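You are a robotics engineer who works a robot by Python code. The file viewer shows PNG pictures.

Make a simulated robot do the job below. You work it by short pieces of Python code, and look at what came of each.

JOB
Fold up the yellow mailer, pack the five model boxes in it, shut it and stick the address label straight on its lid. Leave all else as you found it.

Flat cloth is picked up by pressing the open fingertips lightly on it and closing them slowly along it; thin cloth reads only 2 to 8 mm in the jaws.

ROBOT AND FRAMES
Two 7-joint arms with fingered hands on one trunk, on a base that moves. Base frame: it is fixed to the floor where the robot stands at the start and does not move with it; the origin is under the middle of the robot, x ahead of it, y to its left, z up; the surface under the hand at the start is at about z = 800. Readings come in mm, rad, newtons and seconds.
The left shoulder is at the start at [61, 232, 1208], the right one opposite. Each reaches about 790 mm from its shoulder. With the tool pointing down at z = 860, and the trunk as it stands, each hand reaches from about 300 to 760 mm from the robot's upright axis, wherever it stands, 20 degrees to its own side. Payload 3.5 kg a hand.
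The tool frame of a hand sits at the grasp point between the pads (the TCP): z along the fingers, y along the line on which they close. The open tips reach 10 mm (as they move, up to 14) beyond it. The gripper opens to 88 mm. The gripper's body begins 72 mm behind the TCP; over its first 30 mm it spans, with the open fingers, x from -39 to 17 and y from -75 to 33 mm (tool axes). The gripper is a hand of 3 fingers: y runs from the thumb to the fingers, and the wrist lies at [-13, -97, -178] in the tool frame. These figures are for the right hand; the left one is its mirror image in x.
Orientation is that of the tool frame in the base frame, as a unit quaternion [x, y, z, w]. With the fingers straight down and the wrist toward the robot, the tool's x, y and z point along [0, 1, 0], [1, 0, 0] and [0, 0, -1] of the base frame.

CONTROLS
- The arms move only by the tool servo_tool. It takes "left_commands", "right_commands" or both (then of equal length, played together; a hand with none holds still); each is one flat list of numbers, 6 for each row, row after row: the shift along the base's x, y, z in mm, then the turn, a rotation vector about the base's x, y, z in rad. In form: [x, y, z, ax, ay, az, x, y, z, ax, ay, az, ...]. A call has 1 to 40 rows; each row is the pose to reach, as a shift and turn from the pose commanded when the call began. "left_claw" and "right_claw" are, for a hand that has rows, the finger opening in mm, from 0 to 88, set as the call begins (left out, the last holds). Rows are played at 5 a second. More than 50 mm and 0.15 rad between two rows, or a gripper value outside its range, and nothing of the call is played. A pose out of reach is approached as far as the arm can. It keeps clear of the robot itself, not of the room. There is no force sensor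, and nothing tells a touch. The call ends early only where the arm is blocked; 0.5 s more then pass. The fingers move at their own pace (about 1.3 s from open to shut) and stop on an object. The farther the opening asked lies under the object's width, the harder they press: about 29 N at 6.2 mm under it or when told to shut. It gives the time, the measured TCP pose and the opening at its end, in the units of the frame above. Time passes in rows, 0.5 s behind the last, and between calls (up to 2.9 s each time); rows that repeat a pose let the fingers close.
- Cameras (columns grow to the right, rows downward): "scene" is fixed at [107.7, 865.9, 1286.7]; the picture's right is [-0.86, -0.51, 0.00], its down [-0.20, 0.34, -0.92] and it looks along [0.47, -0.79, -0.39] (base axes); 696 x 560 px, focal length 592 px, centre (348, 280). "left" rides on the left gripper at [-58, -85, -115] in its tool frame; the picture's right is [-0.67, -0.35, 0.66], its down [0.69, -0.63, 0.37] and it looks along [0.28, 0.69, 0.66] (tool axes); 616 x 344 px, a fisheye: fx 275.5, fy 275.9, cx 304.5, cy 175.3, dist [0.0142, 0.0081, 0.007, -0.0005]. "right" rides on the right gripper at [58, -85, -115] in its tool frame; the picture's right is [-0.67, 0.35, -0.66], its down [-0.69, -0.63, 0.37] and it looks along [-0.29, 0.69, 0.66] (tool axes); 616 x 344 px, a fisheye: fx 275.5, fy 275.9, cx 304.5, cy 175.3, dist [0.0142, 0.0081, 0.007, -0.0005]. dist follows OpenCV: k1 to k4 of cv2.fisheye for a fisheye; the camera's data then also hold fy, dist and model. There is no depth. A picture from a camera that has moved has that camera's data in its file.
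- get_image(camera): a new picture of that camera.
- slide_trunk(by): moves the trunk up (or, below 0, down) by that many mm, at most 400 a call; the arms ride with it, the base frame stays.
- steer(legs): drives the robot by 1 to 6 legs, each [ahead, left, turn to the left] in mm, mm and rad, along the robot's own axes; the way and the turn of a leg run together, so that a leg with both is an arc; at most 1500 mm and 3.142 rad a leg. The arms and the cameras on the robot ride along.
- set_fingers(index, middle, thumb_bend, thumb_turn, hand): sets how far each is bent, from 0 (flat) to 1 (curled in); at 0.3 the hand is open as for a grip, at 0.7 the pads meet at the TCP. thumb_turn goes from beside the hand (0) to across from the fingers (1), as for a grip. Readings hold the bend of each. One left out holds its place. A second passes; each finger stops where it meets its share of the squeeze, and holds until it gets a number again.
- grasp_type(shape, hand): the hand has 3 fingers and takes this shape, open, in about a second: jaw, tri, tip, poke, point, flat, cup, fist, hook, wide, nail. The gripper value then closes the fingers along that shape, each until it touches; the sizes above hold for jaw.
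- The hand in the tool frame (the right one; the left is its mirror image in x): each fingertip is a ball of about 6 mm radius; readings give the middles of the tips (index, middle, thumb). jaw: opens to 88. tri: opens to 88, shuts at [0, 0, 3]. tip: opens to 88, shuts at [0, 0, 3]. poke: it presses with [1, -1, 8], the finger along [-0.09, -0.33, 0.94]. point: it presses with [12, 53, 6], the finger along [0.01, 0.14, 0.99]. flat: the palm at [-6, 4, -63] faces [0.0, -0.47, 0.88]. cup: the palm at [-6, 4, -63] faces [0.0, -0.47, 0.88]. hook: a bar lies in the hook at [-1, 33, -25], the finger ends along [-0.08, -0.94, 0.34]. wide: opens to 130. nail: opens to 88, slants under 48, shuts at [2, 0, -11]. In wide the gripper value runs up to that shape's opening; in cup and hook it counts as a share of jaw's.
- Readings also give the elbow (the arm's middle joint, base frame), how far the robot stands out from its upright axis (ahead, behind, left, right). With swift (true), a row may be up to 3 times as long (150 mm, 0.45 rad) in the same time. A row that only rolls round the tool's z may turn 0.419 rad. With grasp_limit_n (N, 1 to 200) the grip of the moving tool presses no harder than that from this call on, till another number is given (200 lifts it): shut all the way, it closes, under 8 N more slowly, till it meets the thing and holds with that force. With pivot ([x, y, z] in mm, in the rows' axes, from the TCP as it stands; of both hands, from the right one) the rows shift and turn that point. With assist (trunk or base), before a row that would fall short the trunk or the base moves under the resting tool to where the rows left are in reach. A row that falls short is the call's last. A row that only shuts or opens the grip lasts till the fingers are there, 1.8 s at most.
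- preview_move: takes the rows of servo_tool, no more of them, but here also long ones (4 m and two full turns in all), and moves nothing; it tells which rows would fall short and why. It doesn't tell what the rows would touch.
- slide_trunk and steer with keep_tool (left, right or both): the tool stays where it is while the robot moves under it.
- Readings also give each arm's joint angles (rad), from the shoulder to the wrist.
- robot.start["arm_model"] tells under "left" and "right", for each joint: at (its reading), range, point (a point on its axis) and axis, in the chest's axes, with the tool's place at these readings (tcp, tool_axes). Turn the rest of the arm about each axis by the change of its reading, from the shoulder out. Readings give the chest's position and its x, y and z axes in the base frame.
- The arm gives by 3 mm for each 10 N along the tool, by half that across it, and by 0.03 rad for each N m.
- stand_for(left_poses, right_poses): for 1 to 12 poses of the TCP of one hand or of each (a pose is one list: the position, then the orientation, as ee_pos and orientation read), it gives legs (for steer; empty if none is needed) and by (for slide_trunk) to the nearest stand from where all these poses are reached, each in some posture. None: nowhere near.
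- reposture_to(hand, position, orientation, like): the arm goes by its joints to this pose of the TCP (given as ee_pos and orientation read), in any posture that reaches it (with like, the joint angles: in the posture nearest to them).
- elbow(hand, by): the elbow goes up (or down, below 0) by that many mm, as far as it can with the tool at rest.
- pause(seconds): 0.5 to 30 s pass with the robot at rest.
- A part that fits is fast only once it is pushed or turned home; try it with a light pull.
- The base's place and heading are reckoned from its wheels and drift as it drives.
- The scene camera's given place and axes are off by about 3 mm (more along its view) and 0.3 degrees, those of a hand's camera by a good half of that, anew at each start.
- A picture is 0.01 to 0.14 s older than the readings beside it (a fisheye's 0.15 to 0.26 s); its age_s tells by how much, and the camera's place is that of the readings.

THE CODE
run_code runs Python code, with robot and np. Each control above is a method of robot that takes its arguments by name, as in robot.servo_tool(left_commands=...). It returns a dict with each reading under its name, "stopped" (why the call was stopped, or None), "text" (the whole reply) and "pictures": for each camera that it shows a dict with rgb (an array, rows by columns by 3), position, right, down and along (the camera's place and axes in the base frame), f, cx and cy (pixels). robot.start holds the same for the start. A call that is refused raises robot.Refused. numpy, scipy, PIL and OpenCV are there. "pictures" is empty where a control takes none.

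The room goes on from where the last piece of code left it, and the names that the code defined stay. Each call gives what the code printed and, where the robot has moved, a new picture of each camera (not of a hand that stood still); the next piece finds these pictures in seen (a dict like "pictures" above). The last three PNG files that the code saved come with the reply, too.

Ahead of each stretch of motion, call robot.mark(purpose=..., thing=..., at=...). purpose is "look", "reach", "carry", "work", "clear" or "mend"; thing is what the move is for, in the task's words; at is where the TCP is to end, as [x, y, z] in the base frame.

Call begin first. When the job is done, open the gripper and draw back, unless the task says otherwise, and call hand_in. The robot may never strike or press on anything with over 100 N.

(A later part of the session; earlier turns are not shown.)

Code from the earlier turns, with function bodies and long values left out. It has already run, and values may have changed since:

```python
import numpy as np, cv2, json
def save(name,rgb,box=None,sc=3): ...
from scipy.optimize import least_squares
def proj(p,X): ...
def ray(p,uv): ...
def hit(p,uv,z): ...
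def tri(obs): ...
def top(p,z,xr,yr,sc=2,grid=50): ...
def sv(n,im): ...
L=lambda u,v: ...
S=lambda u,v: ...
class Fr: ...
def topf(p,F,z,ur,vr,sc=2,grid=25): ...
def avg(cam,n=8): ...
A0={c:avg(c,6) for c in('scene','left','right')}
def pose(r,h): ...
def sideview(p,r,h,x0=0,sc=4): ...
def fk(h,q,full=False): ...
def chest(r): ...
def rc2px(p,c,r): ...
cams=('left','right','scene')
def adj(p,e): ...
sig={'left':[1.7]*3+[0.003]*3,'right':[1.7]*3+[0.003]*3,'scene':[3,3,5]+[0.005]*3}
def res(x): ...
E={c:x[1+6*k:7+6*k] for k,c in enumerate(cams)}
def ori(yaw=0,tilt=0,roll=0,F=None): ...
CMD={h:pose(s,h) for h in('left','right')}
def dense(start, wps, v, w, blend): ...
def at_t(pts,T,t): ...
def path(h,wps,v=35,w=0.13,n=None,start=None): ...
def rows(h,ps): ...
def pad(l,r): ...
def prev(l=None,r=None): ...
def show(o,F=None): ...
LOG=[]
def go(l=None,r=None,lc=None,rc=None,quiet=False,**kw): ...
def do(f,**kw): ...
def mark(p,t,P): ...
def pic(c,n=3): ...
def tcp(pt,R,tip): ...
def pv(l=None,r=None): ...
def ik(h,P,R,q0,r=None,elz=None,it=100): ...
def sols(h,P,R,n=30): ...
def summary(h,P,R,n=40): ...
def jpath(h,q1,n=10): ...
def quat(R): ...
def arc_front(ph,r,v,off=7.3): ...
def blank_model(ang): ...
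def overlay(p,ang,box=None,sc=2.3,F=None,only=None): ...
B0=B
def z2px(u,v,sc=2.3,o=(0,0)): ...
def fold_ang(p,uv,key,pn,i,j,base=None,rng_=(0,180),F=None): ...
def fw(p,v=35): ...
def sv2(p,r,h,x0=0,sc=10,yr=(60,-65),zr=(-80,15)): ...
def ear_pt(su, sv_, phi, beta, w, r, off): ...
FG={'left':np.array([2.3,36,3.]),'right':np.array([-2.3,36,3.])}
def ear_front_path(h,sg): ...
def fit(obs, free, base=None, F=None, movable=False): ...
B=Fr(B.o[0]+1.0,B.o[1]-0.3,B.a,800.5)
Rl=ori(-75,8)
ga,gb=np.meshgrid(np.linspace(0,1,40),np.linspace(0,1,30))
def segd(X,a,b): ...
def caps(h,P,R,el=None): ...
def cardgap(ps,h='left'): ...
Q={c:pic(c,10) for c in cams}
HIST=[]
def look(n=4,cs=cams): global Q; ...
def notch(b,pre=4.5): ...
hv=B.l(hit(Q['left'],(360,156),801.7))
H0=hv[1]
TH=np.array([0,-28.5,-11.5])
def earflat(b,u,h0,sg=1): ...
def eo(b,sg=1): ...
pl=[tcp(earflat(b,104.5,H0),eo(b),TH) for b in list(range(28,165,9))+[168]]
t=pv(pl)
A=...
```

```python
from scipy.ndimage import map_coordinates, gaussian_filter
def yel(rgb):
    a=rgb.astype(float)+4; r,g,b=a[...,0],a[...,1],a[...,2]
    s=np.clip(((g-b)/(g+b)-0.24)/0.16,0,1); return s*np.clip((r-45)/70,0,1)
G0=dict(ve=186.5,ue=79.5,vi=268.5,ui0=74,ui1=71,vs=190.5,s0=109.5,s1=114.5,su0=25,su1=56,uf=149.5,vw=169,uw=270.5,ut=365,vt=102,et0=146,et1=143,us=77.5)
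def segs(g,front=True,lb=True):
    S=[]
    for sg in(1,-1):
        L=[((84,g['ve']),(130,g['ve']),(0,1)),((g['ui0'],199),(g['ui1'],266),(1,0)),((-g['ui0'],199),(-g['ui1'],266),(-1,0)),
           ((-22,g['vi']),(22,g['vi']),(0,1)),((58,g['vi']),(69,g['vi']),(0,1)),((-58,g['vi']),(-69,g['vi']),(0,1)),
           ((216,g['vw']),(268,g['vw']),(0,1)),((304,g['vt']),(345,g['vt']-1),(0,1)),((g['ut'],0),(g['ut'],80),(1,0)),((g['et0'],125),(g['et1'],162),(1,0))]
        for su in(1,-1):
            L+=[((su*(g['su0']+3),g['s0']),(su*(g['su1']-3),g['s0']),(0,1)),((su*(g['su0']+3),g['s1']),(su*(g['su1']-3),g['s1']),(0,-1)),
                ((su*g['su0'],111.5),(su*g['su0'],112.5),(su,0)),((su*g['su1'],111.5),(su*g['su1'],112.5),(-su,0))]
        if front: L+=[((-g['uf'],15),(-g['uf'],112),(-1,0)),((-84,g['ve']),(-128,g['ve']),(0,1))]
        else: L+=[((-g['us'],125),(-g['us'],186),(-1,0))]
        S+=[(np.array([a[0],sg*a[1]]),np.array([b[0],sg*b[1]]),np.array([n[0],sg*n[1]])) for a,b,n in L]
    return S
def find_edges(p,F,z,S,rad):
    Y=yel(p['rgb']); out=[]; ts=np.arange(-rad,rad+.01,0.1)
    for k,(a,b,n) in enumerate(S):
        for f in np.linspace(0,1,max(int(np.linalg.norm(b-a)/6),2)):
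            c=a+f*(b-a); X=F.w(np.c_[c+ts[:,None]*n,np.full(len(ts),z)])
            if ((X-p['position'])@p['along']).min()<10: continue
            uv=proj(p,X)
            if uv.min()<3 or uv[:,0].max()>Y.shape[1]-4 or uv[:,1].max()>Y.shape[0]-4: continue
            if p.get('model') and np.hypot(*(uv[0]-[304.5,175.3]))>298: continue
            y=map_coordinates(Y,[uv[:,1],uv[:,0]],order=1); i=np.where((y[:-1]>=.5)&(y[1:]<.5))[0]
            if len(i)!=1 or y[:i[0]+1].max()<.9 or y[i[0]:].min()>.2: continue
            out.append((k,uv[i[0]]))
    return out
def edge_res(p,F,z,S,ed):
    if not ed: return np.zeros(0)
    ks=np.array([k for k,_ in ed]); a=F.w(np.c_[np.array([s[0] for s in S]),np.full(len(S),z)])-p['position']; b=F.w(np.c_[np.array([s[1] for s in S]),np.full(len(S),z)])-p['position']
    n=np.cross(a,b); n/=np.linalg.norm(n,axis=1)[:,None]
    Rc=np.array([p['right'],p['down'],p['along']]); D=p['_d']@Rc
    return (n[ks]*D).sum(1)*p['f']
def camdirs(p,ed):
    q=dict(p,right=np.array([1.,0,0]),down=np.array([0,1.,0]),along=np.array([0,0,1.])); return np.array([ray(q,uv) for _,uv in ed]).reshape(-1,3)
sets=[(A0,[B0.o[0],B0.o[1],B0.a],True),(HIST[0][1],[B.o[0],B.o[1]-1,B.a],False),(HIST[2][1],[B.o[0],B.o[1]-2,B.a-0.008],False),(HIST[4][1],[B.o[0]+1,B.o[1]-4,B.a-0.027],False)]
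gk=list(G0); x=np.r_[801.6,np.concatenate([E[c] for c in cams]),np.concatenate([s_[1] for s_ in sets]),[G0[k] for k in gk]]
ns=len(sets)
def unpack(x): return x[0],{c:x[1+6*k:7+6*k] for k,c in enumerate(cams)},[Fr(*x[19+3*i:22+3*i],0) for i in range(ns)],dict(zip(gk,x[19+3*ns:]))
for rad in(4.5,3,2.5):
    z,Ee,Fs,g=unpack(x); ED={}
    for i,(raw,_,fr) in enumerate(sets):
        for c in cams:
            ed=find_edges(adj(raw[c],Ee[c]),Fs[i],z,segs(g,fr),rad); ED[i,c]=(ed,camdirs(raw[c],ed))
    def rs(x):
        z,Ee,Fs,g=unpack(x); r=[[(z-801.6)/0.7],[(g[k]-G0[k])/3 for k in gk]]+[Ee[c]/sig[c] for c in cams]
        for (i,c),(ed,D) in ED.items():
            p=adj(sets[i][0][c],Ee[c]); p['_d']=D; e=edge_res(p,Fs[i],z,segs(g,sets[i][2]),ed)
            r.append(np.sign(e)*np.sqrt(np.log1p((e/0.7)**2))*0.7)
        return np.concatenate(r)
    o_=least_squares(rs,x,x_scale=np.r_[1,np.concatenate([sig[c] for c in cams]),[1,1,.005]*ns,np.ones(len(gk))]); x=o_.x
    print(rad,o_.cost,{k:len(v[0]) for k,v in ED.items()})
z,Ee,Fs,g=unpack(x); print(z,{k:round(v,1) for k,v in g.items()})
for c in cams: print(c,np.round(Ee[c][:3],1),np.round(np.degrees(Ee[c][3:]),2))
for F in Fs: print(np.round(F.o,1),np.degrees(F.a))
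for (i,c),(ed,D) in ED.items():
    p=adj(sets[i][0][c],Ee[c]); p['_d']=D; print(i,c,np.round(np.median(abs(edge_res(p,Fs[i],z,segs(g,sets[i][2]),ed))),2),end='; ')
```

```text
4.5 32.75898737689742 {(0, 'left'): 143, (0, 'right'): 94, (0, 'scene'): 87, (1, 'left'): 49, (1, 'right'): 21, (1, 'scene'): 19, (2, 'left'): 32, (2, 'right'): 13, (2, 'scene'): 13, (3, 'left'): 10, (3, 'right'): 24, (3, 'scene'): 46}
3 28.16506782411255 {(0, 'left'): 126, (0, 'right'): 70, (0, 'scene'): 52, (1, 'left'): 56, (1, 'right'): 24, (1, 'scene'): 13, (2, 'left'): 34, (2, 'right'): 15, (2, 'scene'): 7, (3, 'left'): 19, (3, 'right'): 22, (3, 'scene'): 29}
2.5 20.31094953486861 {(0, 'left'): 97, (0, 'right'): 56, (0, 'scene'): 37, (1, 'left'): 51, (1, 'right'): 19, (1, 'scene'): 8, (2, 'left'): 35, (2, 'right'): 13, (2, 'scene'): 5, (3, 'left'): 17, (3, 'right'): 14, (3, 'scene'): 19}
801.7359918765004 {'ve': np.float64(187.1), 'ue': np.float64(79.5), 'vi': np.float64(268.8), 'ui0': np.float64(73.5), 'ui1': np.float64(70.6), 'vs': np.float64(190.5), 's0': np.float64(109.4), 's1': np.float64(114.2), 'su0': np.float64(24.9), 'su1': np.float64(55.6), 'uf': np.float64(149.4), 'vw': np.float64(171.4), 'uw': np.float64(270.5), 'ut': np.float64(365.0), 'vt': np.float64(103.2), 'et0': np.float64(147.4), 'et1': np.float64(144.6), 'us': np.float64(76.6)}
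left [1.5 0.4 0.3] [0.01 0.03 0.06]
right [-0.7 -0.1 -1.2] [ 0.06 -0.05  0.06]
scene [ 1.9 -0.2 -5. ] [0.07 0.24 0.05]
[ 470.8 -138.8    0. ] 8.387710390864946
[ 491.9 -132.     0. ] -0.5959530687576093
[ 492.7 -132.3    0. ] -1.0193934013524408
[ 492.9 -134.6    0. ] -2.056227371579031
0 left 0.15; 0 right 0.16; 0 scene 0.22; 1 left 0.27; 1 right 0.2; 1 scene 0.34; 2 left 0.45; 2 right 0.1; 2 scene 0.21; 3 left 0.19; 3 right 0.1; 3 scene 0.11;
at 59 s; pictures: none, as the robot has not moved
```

```python
E=Ee; G=g; ZT=z; Sc=adj(A0['scene'],E['scene'])
B=Fr(Fs[-1].o[0],Fs[-1].o[1],Fs[-1].a,800.0)
def locate(F,skip=lambda a,b:False,cs=None,rads=(5,3,2.5)):
    S=[s_ for s_ in segs(G,False) if not skip(s_[0],s_[1])]; x=np.array([F.o[0],F.o[1],F.a])
    for rad in rads:
        ED={}
        for c in (cs or Q):
            ed=find_edges(Q[c],Fr(*x,0),ZT,S,rad); ED[c]=(ed,dict(Q[c],_d=camdirs(Q[c],ed)))
        def rs(y):
            e=np.concatenate([edge_res(p,Fr(*y,0),ZT,S,ed) for ed,p in ED.values()]); return np.r_[np.sign(e)*np.sqrt(np.log1p((e/0.7)**2)),(y-x)/[10,10,.1]]
        o=least_squares(rs,x,x_scale=[1,1,.005]); x=o.x
    print('locate',np.round(x[:2],1),round(np.degrees(x[2]),2),'moved',np.round(x[:2]-F.o[:2],1),round(np.degrees(x[2]-F.a),2),{c:len(v[0]) for c,v in ED.items()},'med',np.round(np.median(abs(o.fun)),2))
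    return Fr(*x,800.0)
import inspect
_bm=blank_model
def blank_model(ang): return {k:v-[0,0,1] for k,v in _bm(ang).items()}
look(); B=locate(B)
sv('a.png',overlay(Q['left'],{'f':73,'efL':102})); sv('c.png',overlay(Q['scene'],{'f':73,'efL':102},(290,220,540,390),6))
bl=hit(Sc,(44,512),800.5); br=hit(Sc,(327,372),800.5); ed=(br-bl)/np.linalg.norm(br-bl)
d=ray(Sc,(261,188)); ctr=Sc['position']+((br-Sc['position'])@ed)/(d@ed)*d
CARD=(br+ga[...,None]*(bl-br)+gb[...,None]*(ctr-br)).reshape(-1,3)
Rl=ori(-73,8)
pl=path('left',[tcp(B.w(100,150,30),Rl,TH)+(35,),tcp(B.w(102,193,20),Rl,TH)+(25,),tcp(B.w(102,196,9),Rl,TH)+(8,),tcp(B.w(102,196,3.7),Rl,TH)+(5,),tcp(B.w(102,189,3.7),Rl,TH)+(2.5,)])
print(len(pl),pv(pl),cardgap(pl))
```

```text
locate [ 492.9 -134.5] -2.06 moved [0. 0.] -0.0 {'left': 18, 'right': 16, 'scene': 21} med 0.23
12 every row is in reach (np.float64(-8.530295343382697), 'fore', 8)
at 59 s; pictures: scene, a.png, c.png
```

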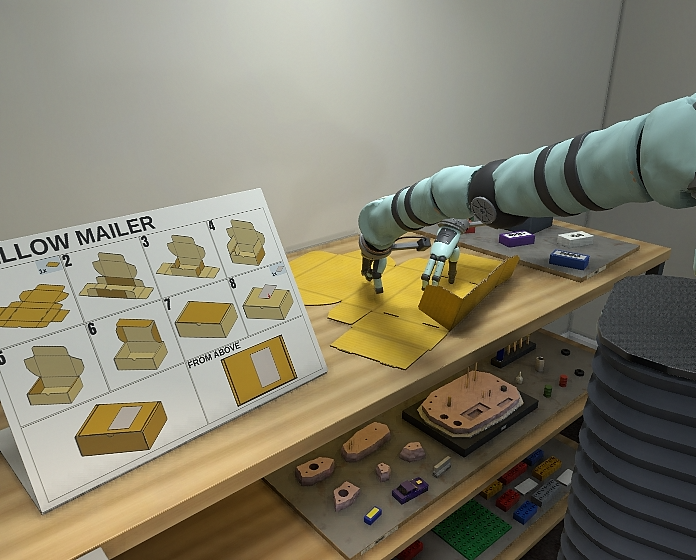

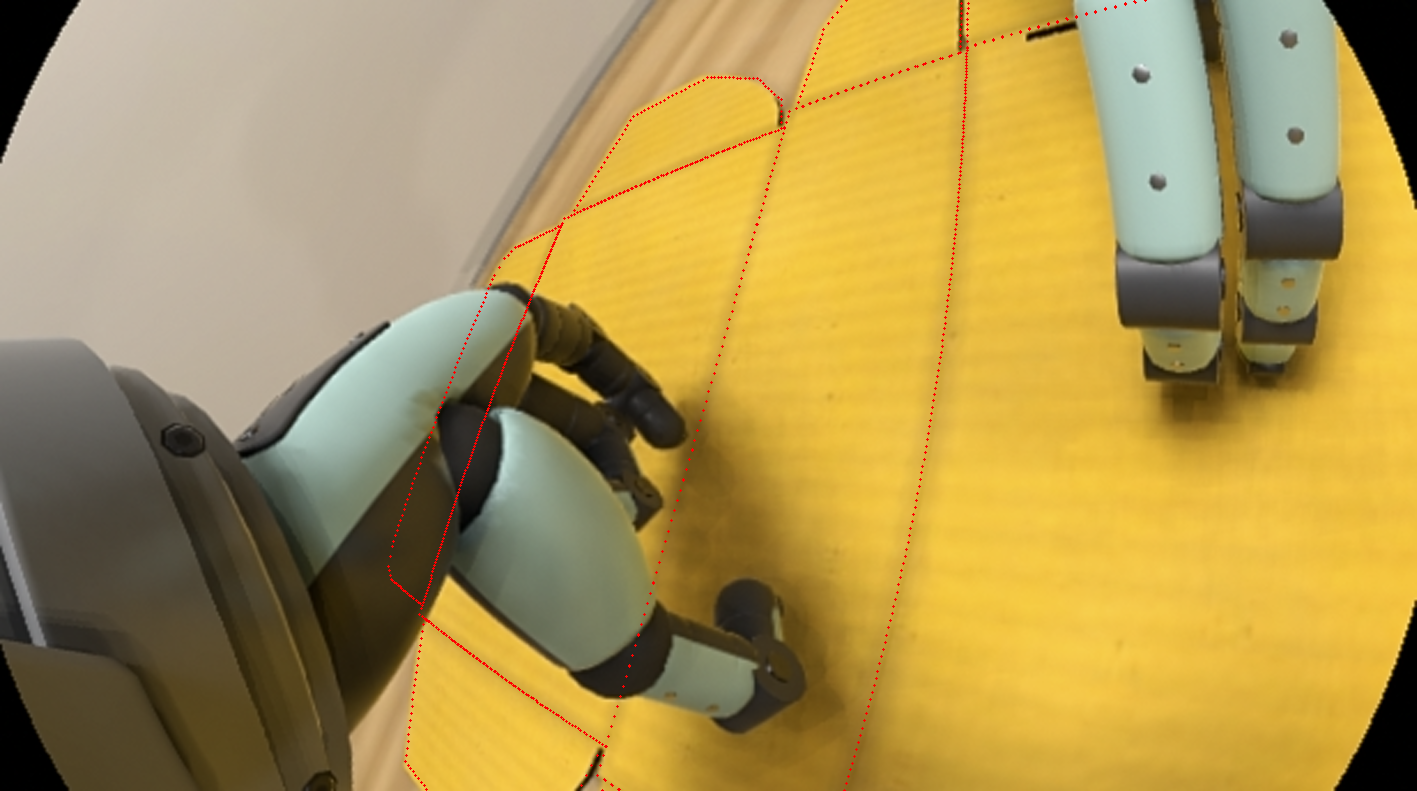

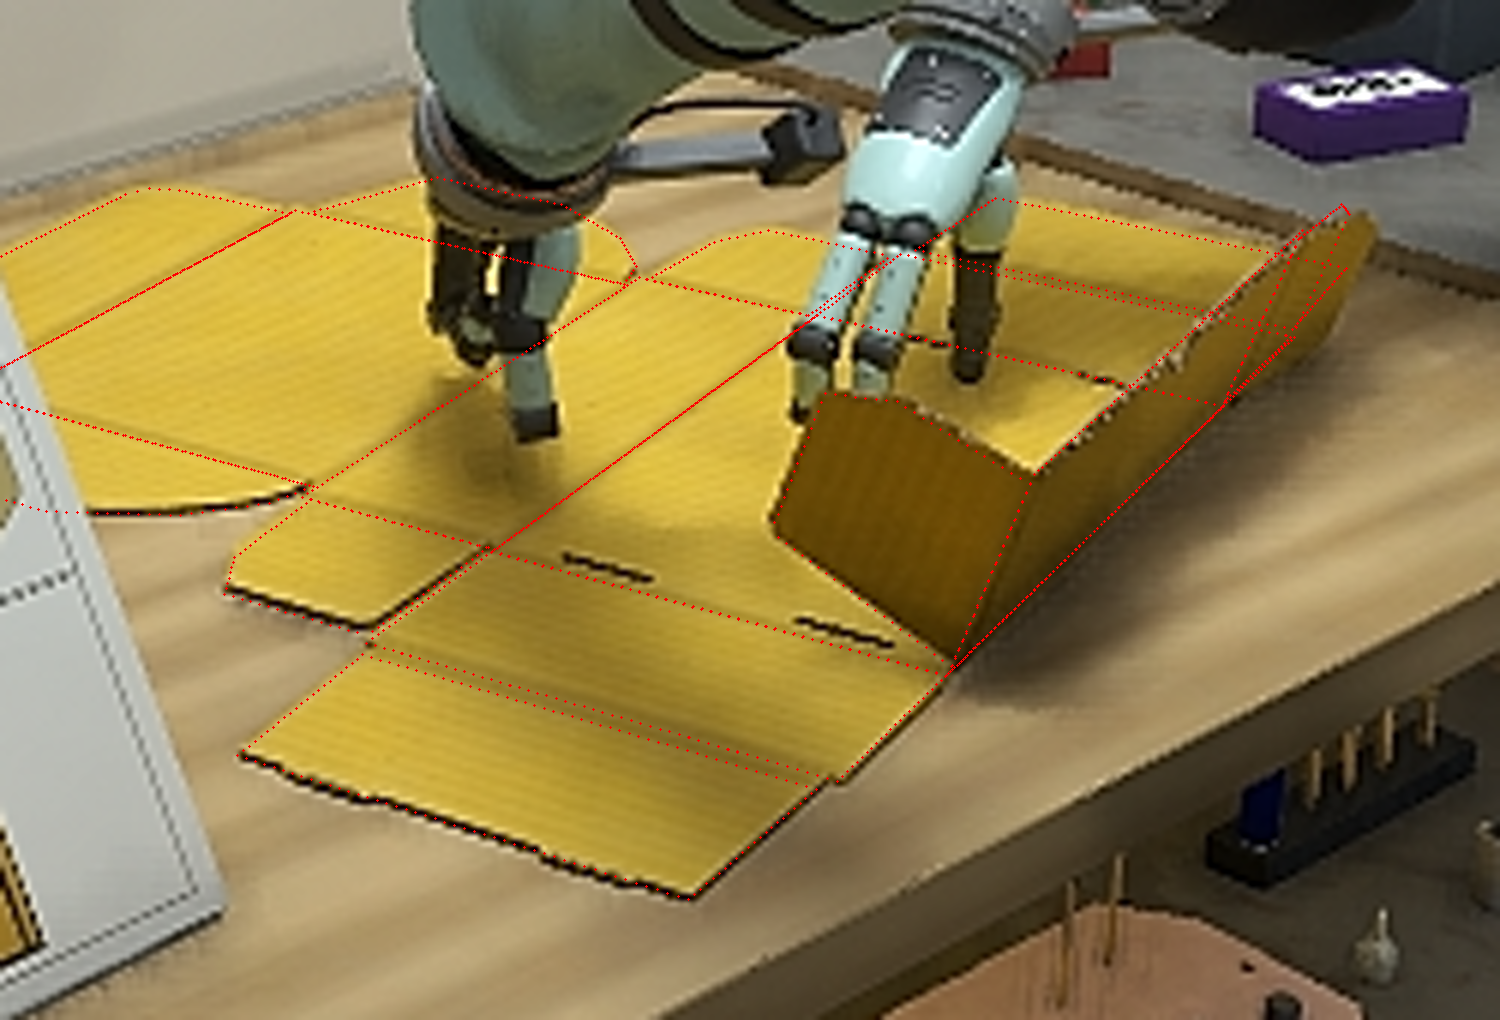

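```python
print(br,ctr)
for o in LOG[-7:]: print(o['clock'],cardgap([pose(o,'left')]))
for yaw,tl,u in((-73,8,102),(-65,8,98),(-60,8,96),(-55,8,96)):
    print(yaw,cardgap([tcp(B.w(u,196,z),ori(yaw,tl),TH) for z in(4,20)]))
```

```text
[532.13219057 203.27905951 800.5       ] [ 673.78736327  163.44542059 1064.88650428]
46.6 (np.float64(-8.91430769836667), 'fore', 0)
48.0 (np.float64(-2.2340108113151373), 'fore', 0)
49.6 (np.float64(4.123455258568455), 'fore', 0)
51.1 (np.float64(-0.801387316514365), 'fore', 0)
53.0 (np.float64(-2.273586943266338), 'fore', 0)
54.5 (np.float64(6.713718154136274), 'fore', 0)
58.5 (np.float64(159.7790486368484), 'fore', 0)
-73 (np.float64(-8.528928975862854), 'fore', 0)
-65 (np.float64(3.5035282852732053), 'fore', 0)
-60 (np.float64(12.03195947776205), 'fore', 0)
-55 (np.float64(19.131274866711266), 'fore', 0)
at 59 s; pictures: none, as the robot has not moved
```

```python
TH=np.array([0,-28.5,-11.8])
def earflat(b,u,sg=1,h0=115.5,Lr=71.6):
    a=np.radians(b); r=Lr-np.interp(b,[0,20,45,70,90,110,140,170],[3.5,3.7,4.5,6,8,11,14,15]); m=0.8*min(b/45,1)
    return B.w(u,sg*(h0+r*np.cos(a)+m*np.sin(a)+5.8),0.3+r*np.sin(a)-m*np.cos(a)+5.8)
def eo(b,sg=1): return ori(-sg*np.interp(b,[60,168],[66,42]),np.interp(b,[90,168],[8,2]))
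Rl=eo(0)
pl=path('left',[tcp(B.w(98,150,30),Rl,TH)+(35,),tcp(B.w(98,195,20),Rl,TH)+(25,),tcp(B.w(98,198,9),Rl,TH)+(8,)])
pl+=[tcp(B.w(98,v,4),Rl,TH) for v in(198,195,192,189.6)]+[tcp(earflat(b,98),Rl,TH) for b in(1,4,9,16,25,35,45)]
print(pv(pl),cardgap(pl))
mark('mend','left back ear of the mailer',pl[-1][0])
o=go(pl); look(); Bn=locate(B,skip=lambda a,b:a[0]>78 and a[0]<150 and a[1]>0)
sv('a.png',overlay(Q['left'],{'ebL':45},(200,100,450,330),5,F=Bn)); sv('c.png',overlay(Q['scene'],{'ebL':45},(310,270,400,350),12,F=Bn))
```

```text
every row is in reach (np.float64(0.7063655496073764), 'fore', 7)
t 62.6 stopped None
left tcp(box) [109.8 145.   47. ] err [-0.3  3.   1.7] [-0.  -0.1  0. ] w 44.1 nail [0.57, 0.93, 0.38, 1.0]
   tips tool [[-0.1, 27.8, -10.7], [8.0, -2.1, -39.2], [-0.2, -27.8, -12.5]] box [[120.3, 121.2, 61.5], [114.0, 155.2, 85.5], [97.7, 171.6, 55.5]]
   q [1.569, 0.424, -1.991, 0.881, -0.278, 0.531, 1.689] elbow [362.8, 251.4, 1157.4]
right tcp(box) [  9.9 -44.4  12.2] err [0.6 0.9 6.7] [ 0.4 -0.5 -0. ] w 67.0 jaw [0.39, 0.4, 0.39, 0.98]
   tips tool [[5.4, 39.4, 3.0], [-10.4, 38.6, 2.3], [0.3, -43.2, 1.6]] box [[7.6, -4.7, 9.5], [23.3, -6.7, 10.3], [6.2, -87.5, 10.2]]
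   q [0.859, 0.855, -0.922, 1.396, 2.018, -1.169, -0.733] elbow [255.5, -418.7, 1052.0]
chest [2.3, -0.1, 1184.1] [-1.4, 4.1, 0.002]
locate [ 492.8 -135.2] -2.0 moved [-0.2 -0.6] 0.06 {'left': 34, 'right': 15, 'scene': 11} med 0.45
at 63 s; pictures: scene, left, a.png, c.png
```

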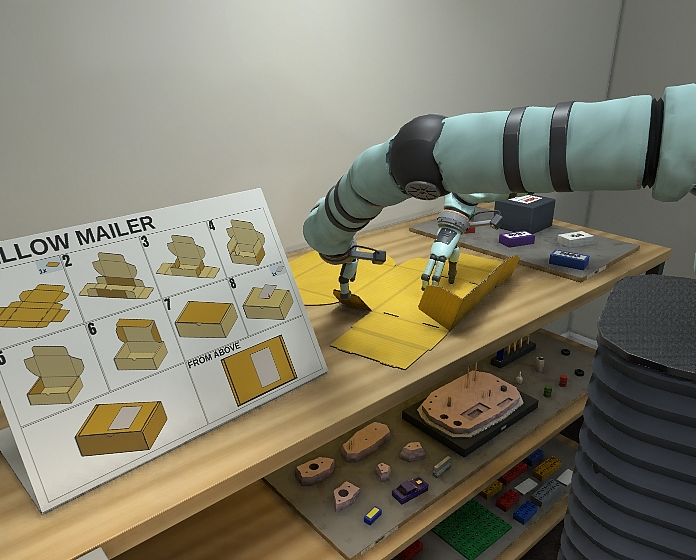

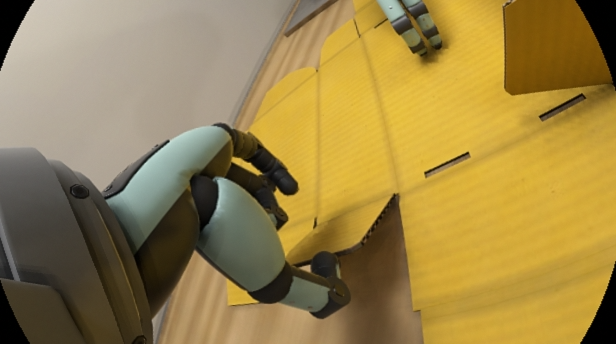

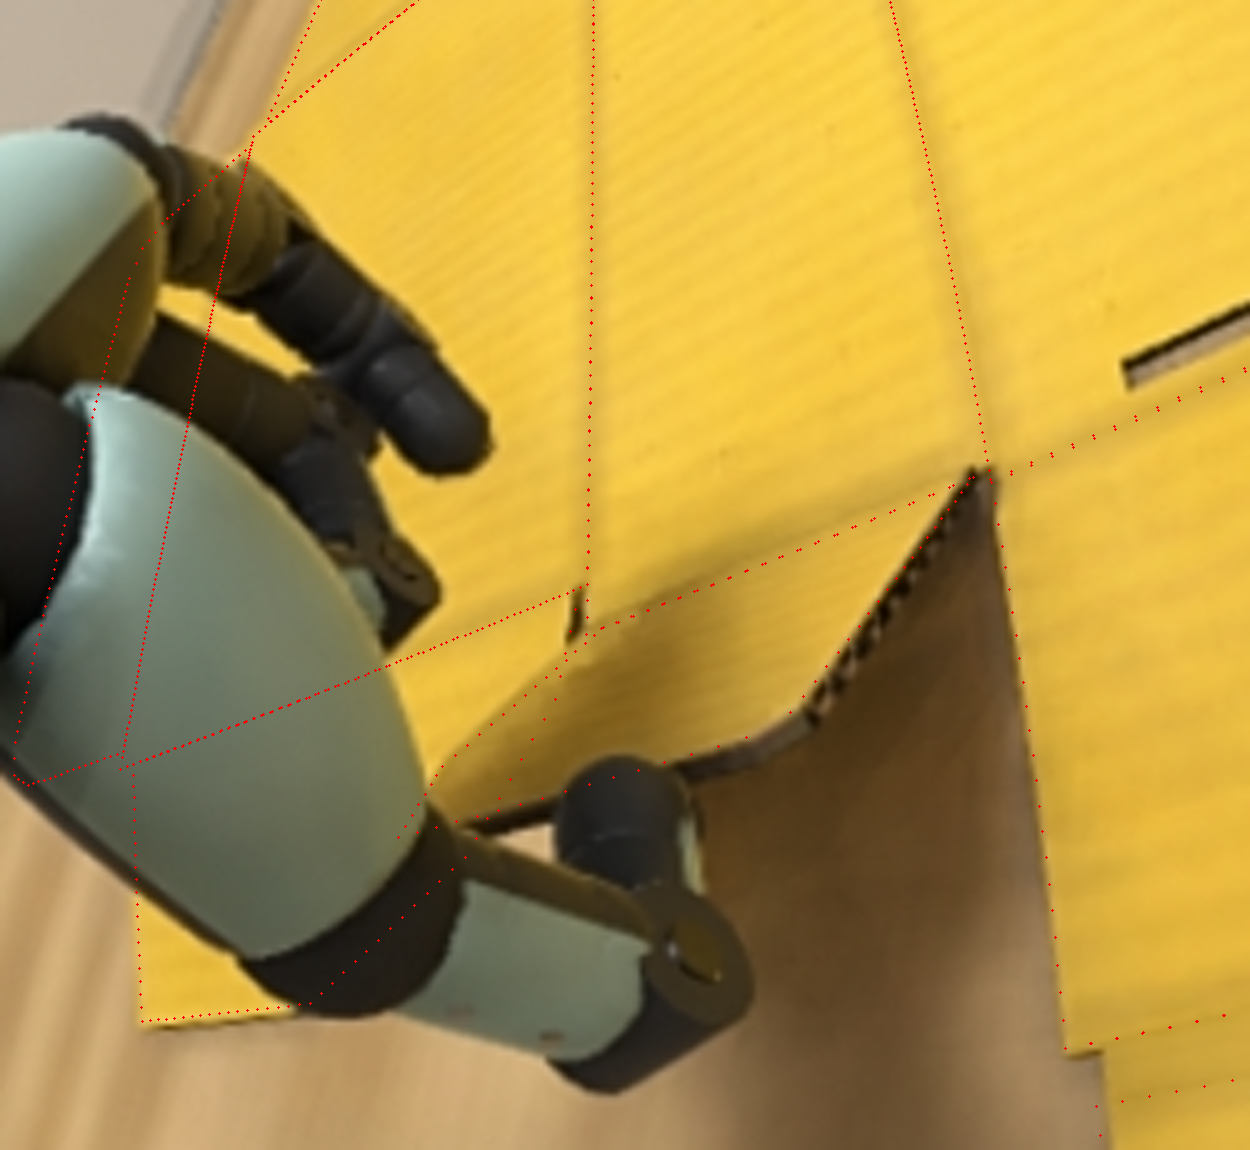

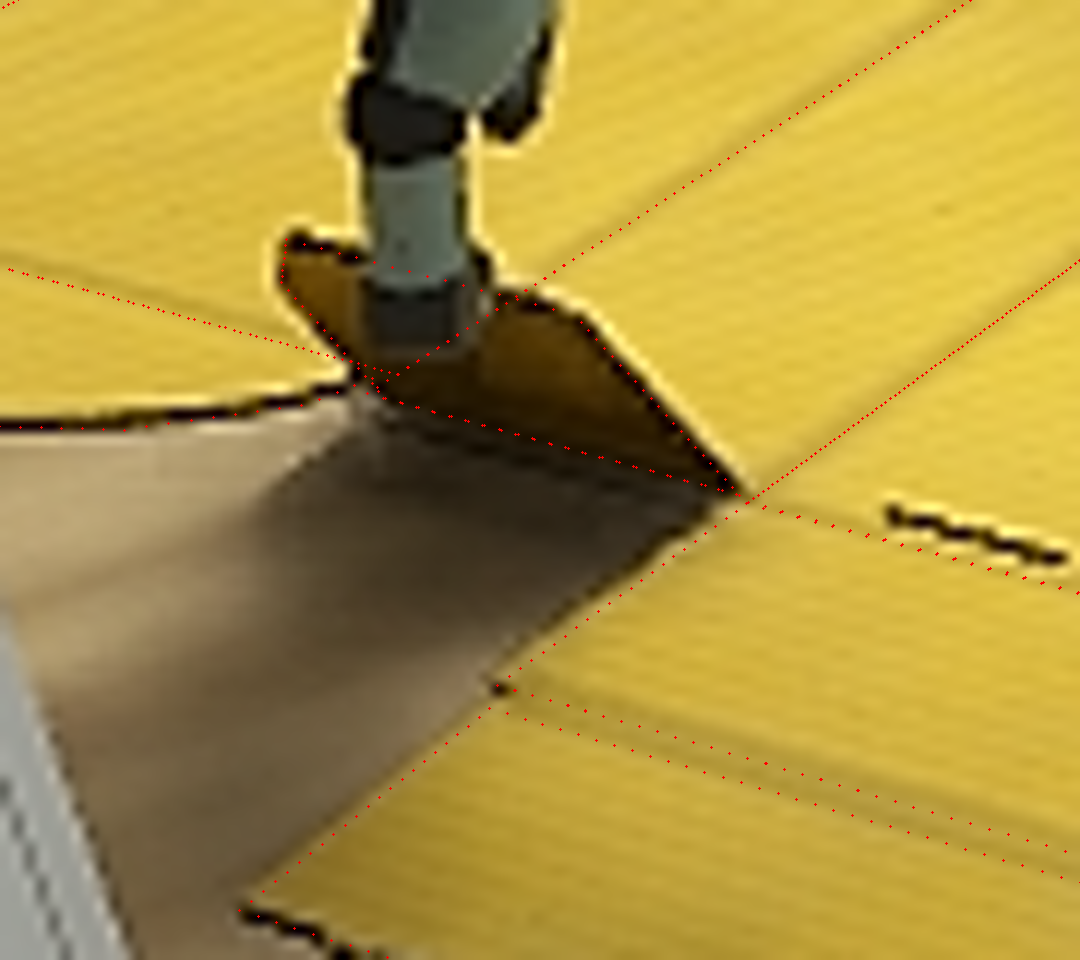

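```python
B=Bn
pl=[tcp(earflat(b,98),eo(b),TH) for b in(53,62,71,80,90,100,110,120)]
print(pv(pl)); mark('work','left back ear of the mailer',pl[-1][0])
o=go(pl); look()
sv('a.png',overlay(Q['left'],{'ebL':120},(200,100,450,330),5)); sv('c.png',overlay(Q['scene'],{'ebL':120},(330,250,420,340),12))
```

```text
every row is in reach
t 64.8 stopped None
left tcp(box) [116.4  68.3  50.7] err [ 0.5 -0.4  1.5] [-0.   0.1 -0.2] w 44.3 nail [0.57, 0.93, 0.38, 1.0]
   tips tool [[-0.1, 27.8, -10.7], [8.0, -2.1, -39.2], [-0.2, -28.4, -10.9]] box [[132.4, 47.0, 64.1], [119.3, 77.9, 89.5], [98.6, 91.6, 58.8]]
   q [1.707, 0.175, -2.236, 0.806, -0.141, 0.305, 2.164] elbow [357.3, 171.0, 1173.7]
right tcp(box) [ 10.1 -44.3  12.2] err [0.7 0.4 6.7] [ 0.3 -0.4  0.1] w 66.5 jaw [0.39, 0.4, 0.39, 0.98]
   tips tool [[5.4, 39.4, 3.0], [-10.0, 40.8, 2.0], [-0.1, -42.0, 2.2]] box [[7.8, -4.6, 9.4], [23.2, -4.4, 10.5], [7.0, -86.2, 9.7]]
   q [0.86, 0.855, -0.923, 1.398, 2.016, -1.169, -0.73] elbow [255.5, -418.7, 1052.0]
chest [2.9, 0.0, 1183.4] [-1.4, 4.1, 0.002]
at 65 s; pictures: scene, left, a.png, c.png
```

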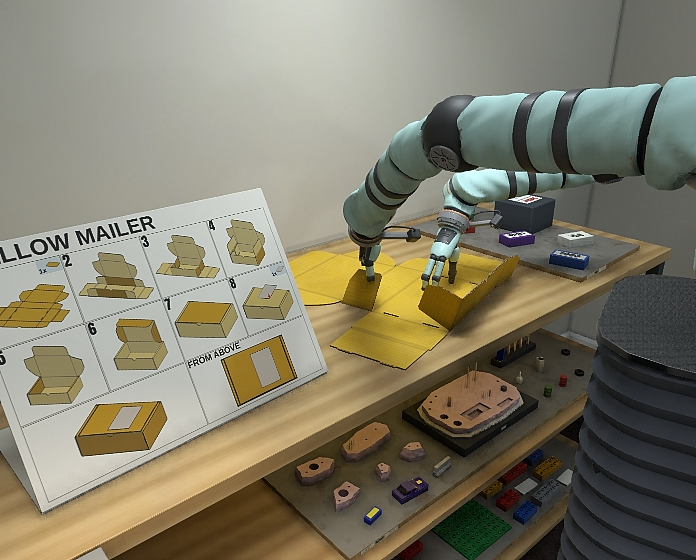

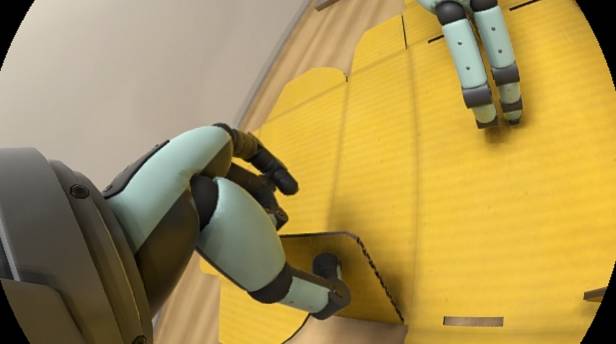

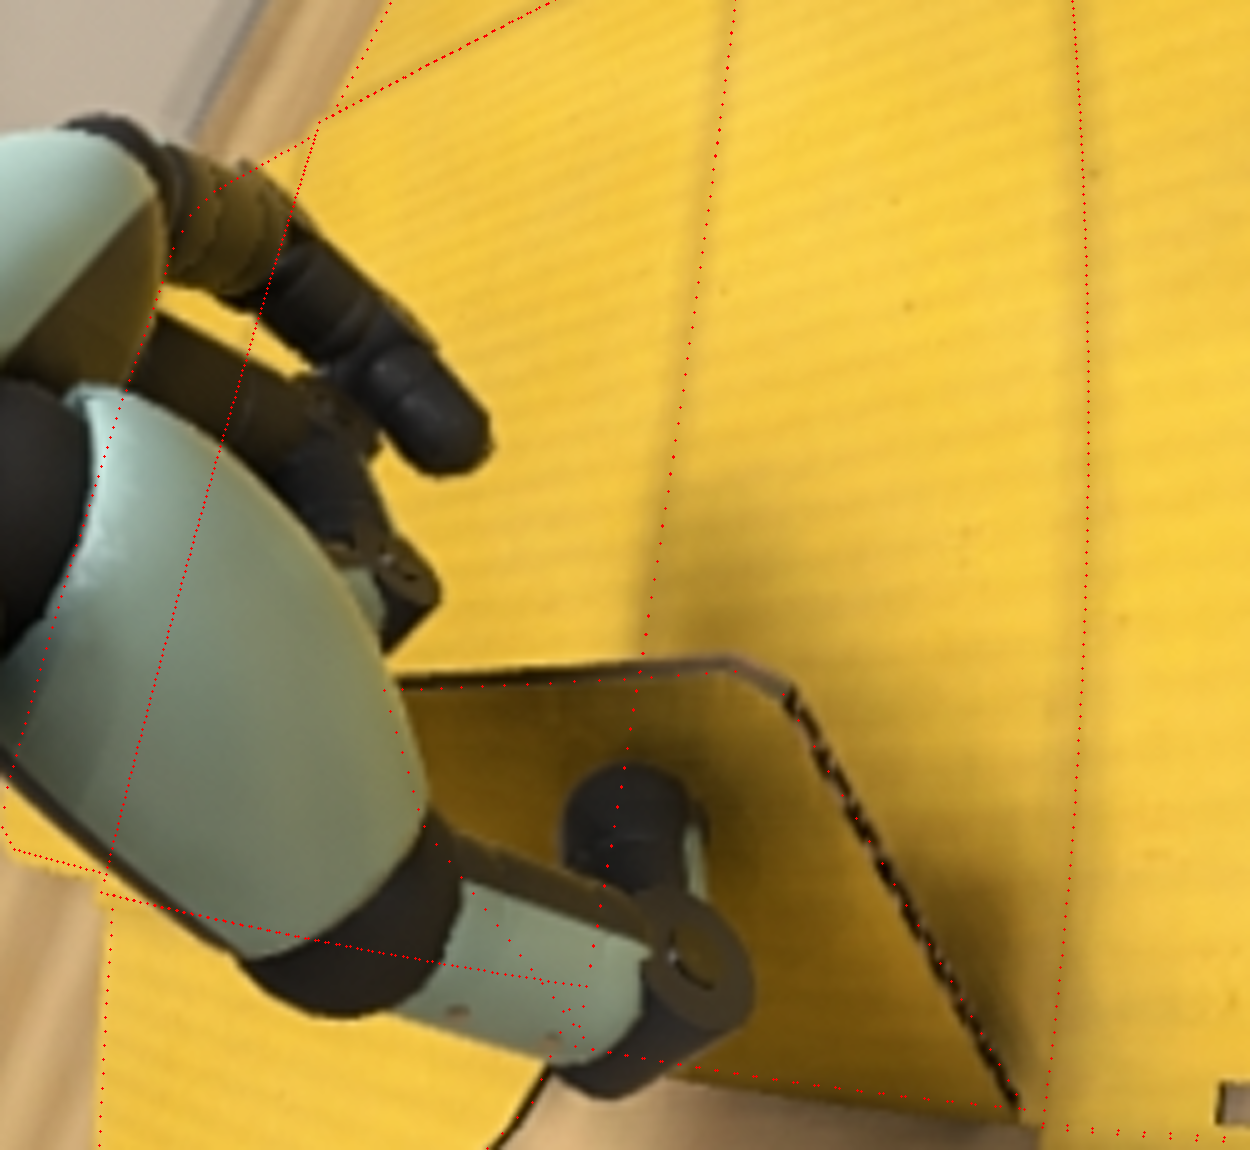

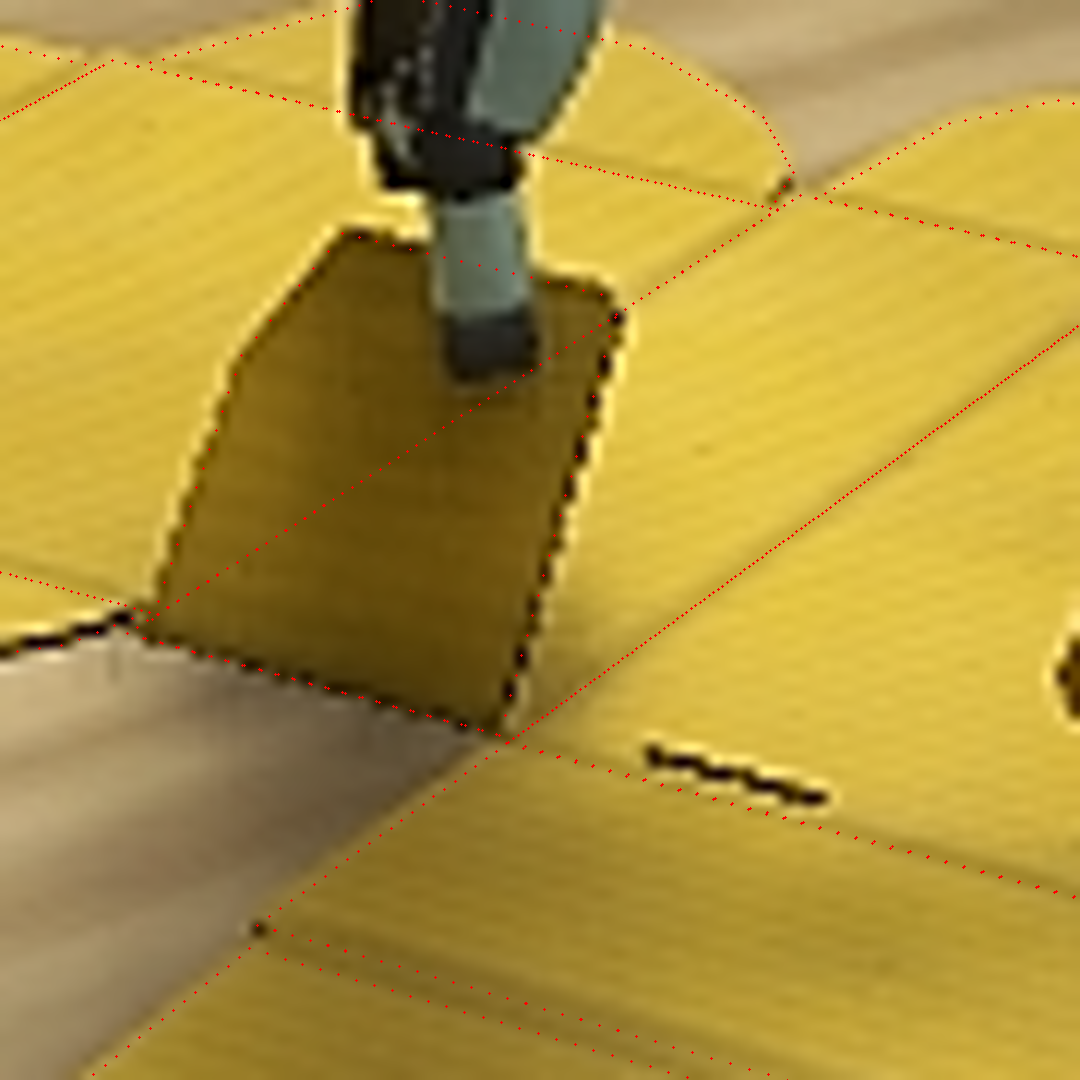

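```python
pl=[tcp(earflat(b,98),eo(b),TH) for b in(131,142,152,161,168,171,171,158,142,126,110,94,80)]
pl+=path('left',[tcp(B.w(85,132,100),ori(-62,6),TH)+(20,),(B.w(45,80,125),ori(-70,0),35)],start=pl[-1])
print(pv(pl),cardgap(pl))
o=go(pl); look(); A={'f':73,'efL':102,'ebL':98}; B=locate(B,skip=lambda a,b:a[0]>78 and a[0]<150 and a[1]>0)
sv('a.png',overlay(Q['left'],A)); sv('c.png',overlay(Q['scene'],A,(290,220,540,390),6))
```

```text
every row is in reach (np.float64(71.23772467896117), 'fore', 12)
t 68.7 stopped None
left tcp(box) [ 46.9  80.6 124.1] err [ 1.9  0.6 -0.9] [ 0.  -0.1  0.2] w 44.5 nail [0.57, 0.93, 0.38, 1.0]
   tips tool [[-0.1, 27.8, -10.7], [8.0, -2.1, -39.2], [-0.2, -28.4, -10.9]] box [[56.3, 54.4, 134.8], [53.6, 85.3, 163.3], [36.9, 107.2, 135.0]]
   q [1.915, 0.422, -2.114, 1.269, -0.503, 0.415, 2.234] elbow [361.2, 217.8, 1259.8]
right tcp(box) [ 10.  -44.2  12.2] err [0.6 0.5 6.7] [ 0.3 -0.4 -0. ] w 66.5 jaw [0.39, 0.4, 0.39, 0.99]
   tips tool [[5.4, 39.4, 3.0], [-10.0, 40.8, 2.0], [-0.2, -42.3, 1.4]] box [[7.7, -4.5, 9.4], [23.2, -4.3, 10.5], [6.9, -86.4, 10.5]]
   q [0.862, 0.857, -0.923, 1.401, 2.016, -1.171, -0.726] elbow [257.2, -421.8, 1049.4]
chest [1.9, -1.7, 1182.6] [-1.4, 4.1, 0.002]
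locate [ 490.6 -134.7] -2.42 moved [-2.2  0.5] -0.41 {'left': 40, 'right': 15, 'scene': 13} med 0.32
at 69 s; pictures: scene, left, a.png, c.png
```

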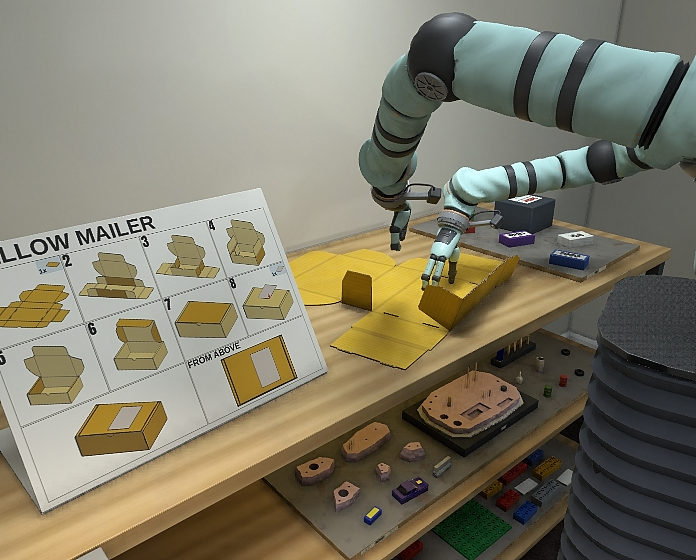

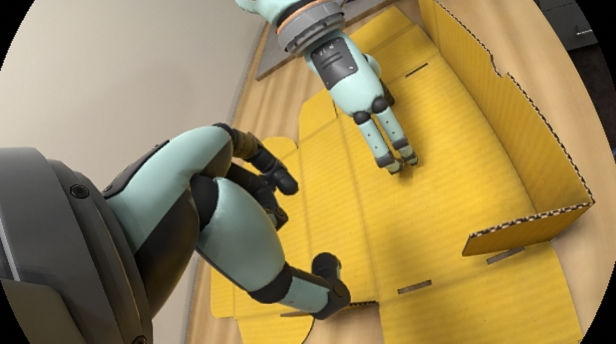

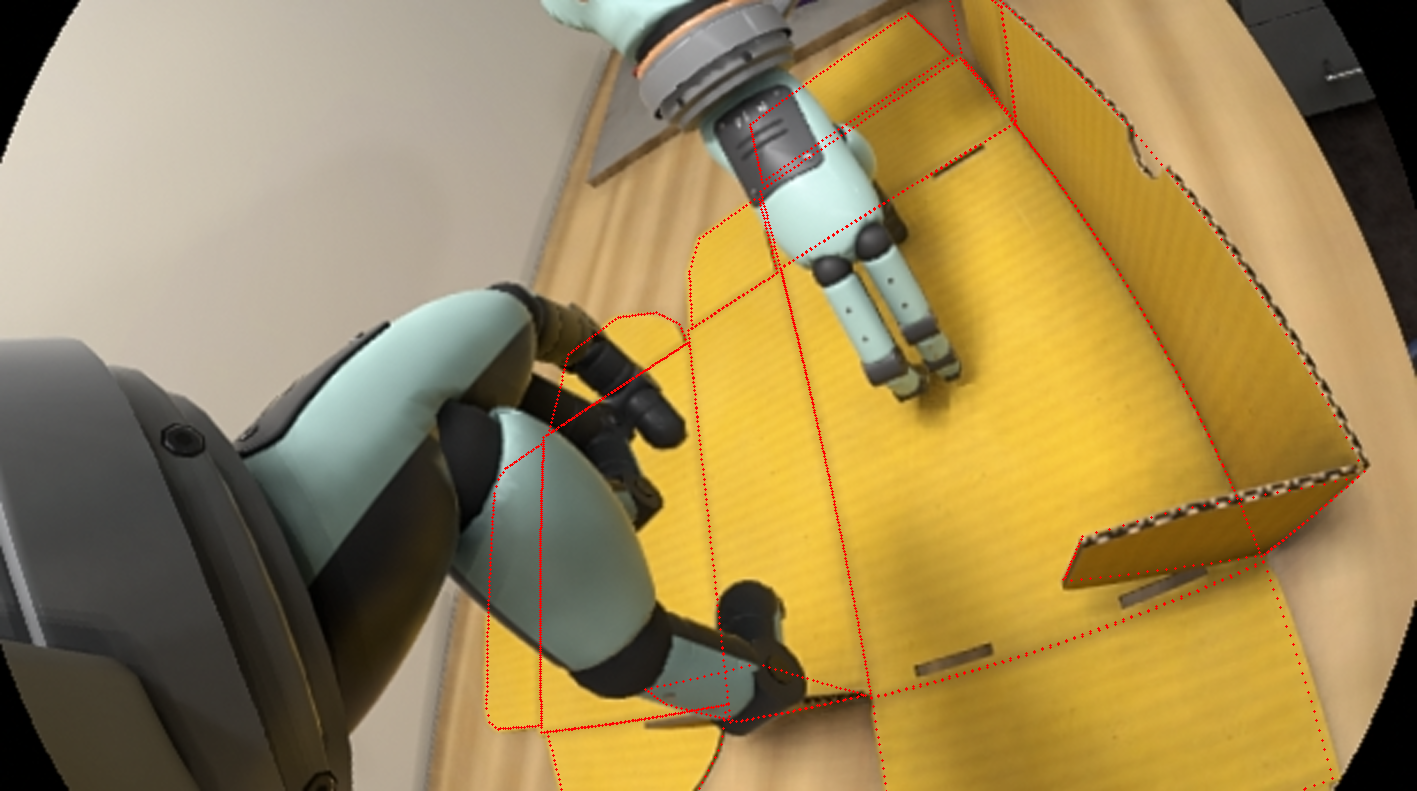

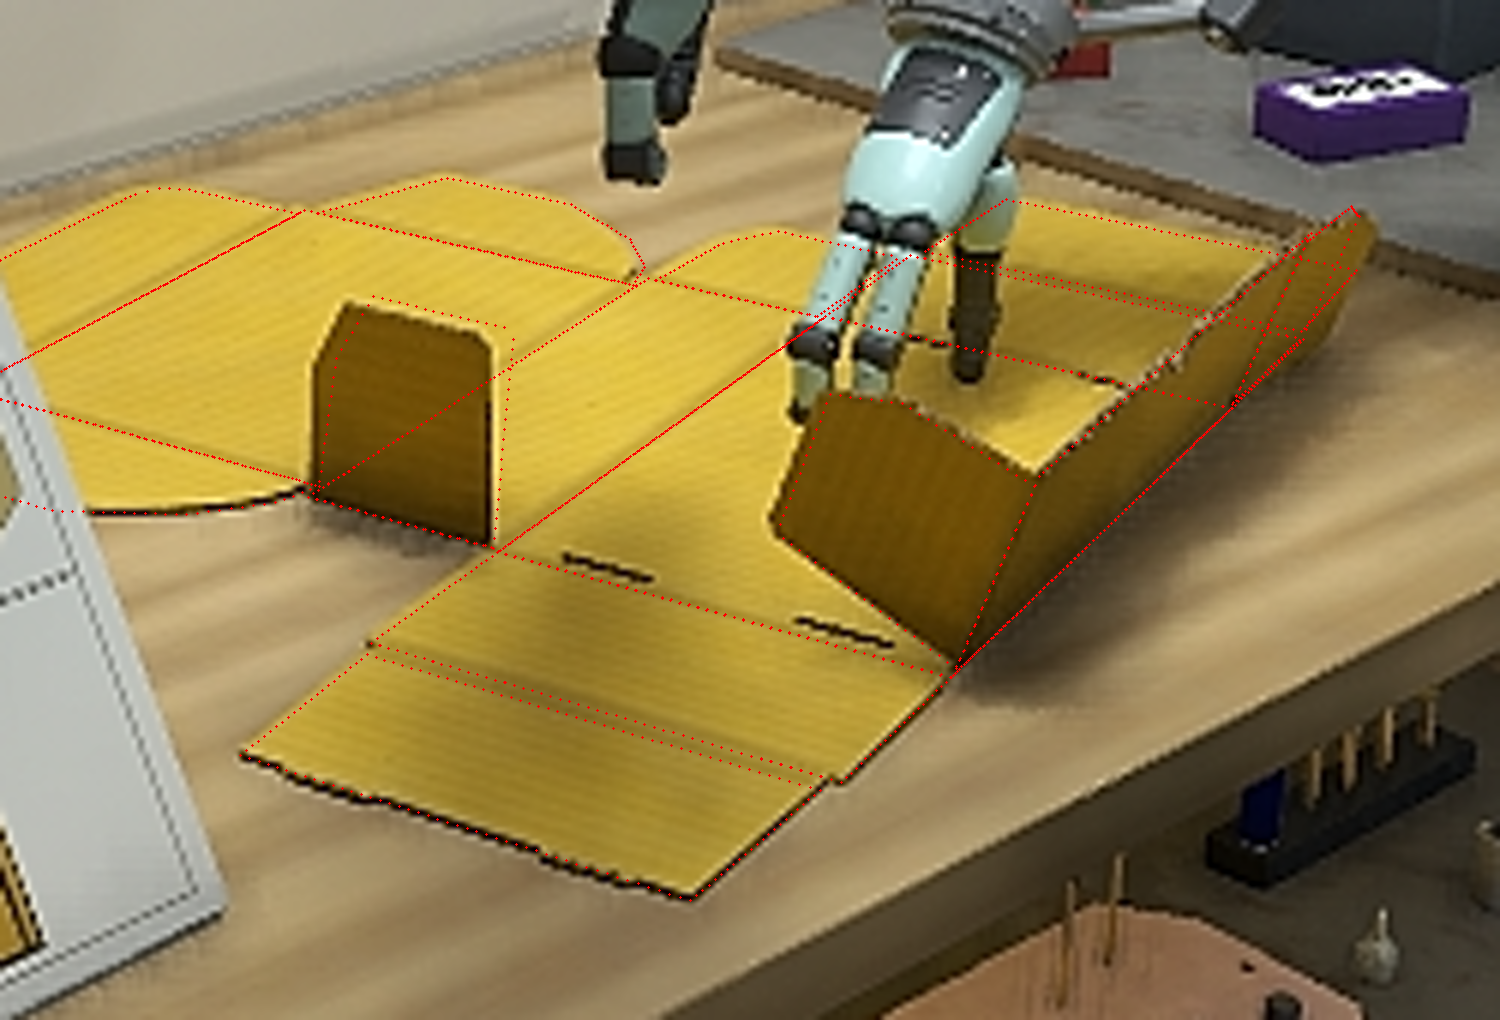

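```python
B=Fr(492.5,-134.8,np.radians(-2.08),800.0)
mark('reach','mailer base and right front ear',B.w(22,18,8))
do('grasp_type',shape='wide',hand='left')
def ear_pt(su,sv_,phi,beta,w,r,off):
    f=np.radians(phi); b=np.radians(beta)
    er=np.array([su*np.cos(f),0,np.sin(f)]); n=np.array([-su*np.sin(f),0,np.cos(f)]); vh=np.array([0,sv_,0.])
    return B.w(np.array([su*77,sv_*115.5,1])+r*er+w*(np.cos(b)*vh+np.sin(b)*n)+off*(np.sin(b)*vh-np.cos(b)*n))
RrE=lambda b: ori(np.interp(b,[0,90,140],[15,10,0]),14)
st=ear_pt(-1,-1,72,-8,48,42,32)
P,R=CMD['right']
pr=path('right',[(P+[0,-5,60],R,25),(B.w(-25,-110,125),ori(60,4),35),tcp(st+[0,0,62],RrE(0),FG['right'])+(40,),tcp(st,RrE(0),FG['right'])+(28,)])
Rh=ori(-80,0)
pl=path('left',[(B.w(30,50,115),ori(-76,0),7),(B.w(22,18,60),Rh,18),(B.w(22,18,22),Rh,12)])
print(len(pl),len(pr)); t=pv(pl,pr); print(t)
if t.startswith('every'): o=go(pl,pr,lc=116,rc=60)
```

```text
t 69.6 stopped None
left tcp(box) [ 47.3  80.3 123.8] err [ 2.2  0.6 -1.2] [-0.1 -0.1  0.1] w 127.5 wide [0.14, 0.16, 0.0, 1.0]
   tips tool [[-4.8, 69.3, -10.1], [8.1, 68.6, -9.9], [-0.3, -69.4, -10.5]] box [[66.6, 13.6, 134.1], [78.5, 18.7, 133.9], [23.1, 145.3, 134.1]]
   q [1.913, 0.422, -2.112, 1.267, -0.503, 0.421, 2.232] elbow [357.6, 218.3, 1262.1]
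right tcp(box) [ 10.4 -44.6  12.2] err [0.7 0.5 6.7] [ 0.3 -0.4  0.1] w 66.5 jaw [0.39, 0.4, 0.39, 0.98]
   tips tool [[5.4, 39.4, 3.0], [-10.0, 40.8, 2.0], [-0.2, -42.3, 1.4]] box [[8.0, -4.8, 9.4], [23.5, -4.6, 10.5], [7.4, -86.7, 10.5]]
   q [0.86, 0.857, -0.923, 1.401, 2.016, -1.169, -0.726] elbow [257.6, -420.6, 1052.0]
chest [2.2, -1.5, 1182.6] [-1.4, 4.1, 0.002]
12 15
every row is in reach
t 73.8 stopped None
left tcp(box) [21.8 18.6 22. ] err [-0.2  0.6  0. ] [ 0.2 -0.1 -0. ] w 119.7 wide [0.2, 0.2, 0.0, 1.0]
   tips tool [[-4.6, 62.8, -6.5], [8.8, 63.6, -4.5], [0.9, -64.0, -7.6]] box [[28.2, -44.1, 28.2], [41.5, -42.5, 26.3], [11.6, 81.8, 29.8]]
   q [1.669, 0.154, -2.039, 0.932, -0.559, 0.511, 2.004] elbow [355.2, 160.7, 1157.0]
right tcp(box) [-162.2 -164.8   22.9] err [-0.7  0.8 -0.4] [-0.  -0.1 -0.1] w 58.4 jaw [0.43, 0.43, 0.45, 0.99]
   tips tool [[5.2, 35.6, 3.5], [-9.0, 35.4, 2.5], [-0.2, -35.7, 1.7]] box [[-129.4, -150.7, 28.2], [-126.1, -164.5, 29.1], [-195.2, -173.8, 12.5]]
   q [-0.318, 1.192, -0.363, 2.375, 0.201, -0.778, 1.222] elbow [-11.9, -515.6, 1062.3]
chest [3.6, -2.4, 1181.4] [-1.4, 4.1, 0.002]
at 74 s; pictures: scene, right, left
```

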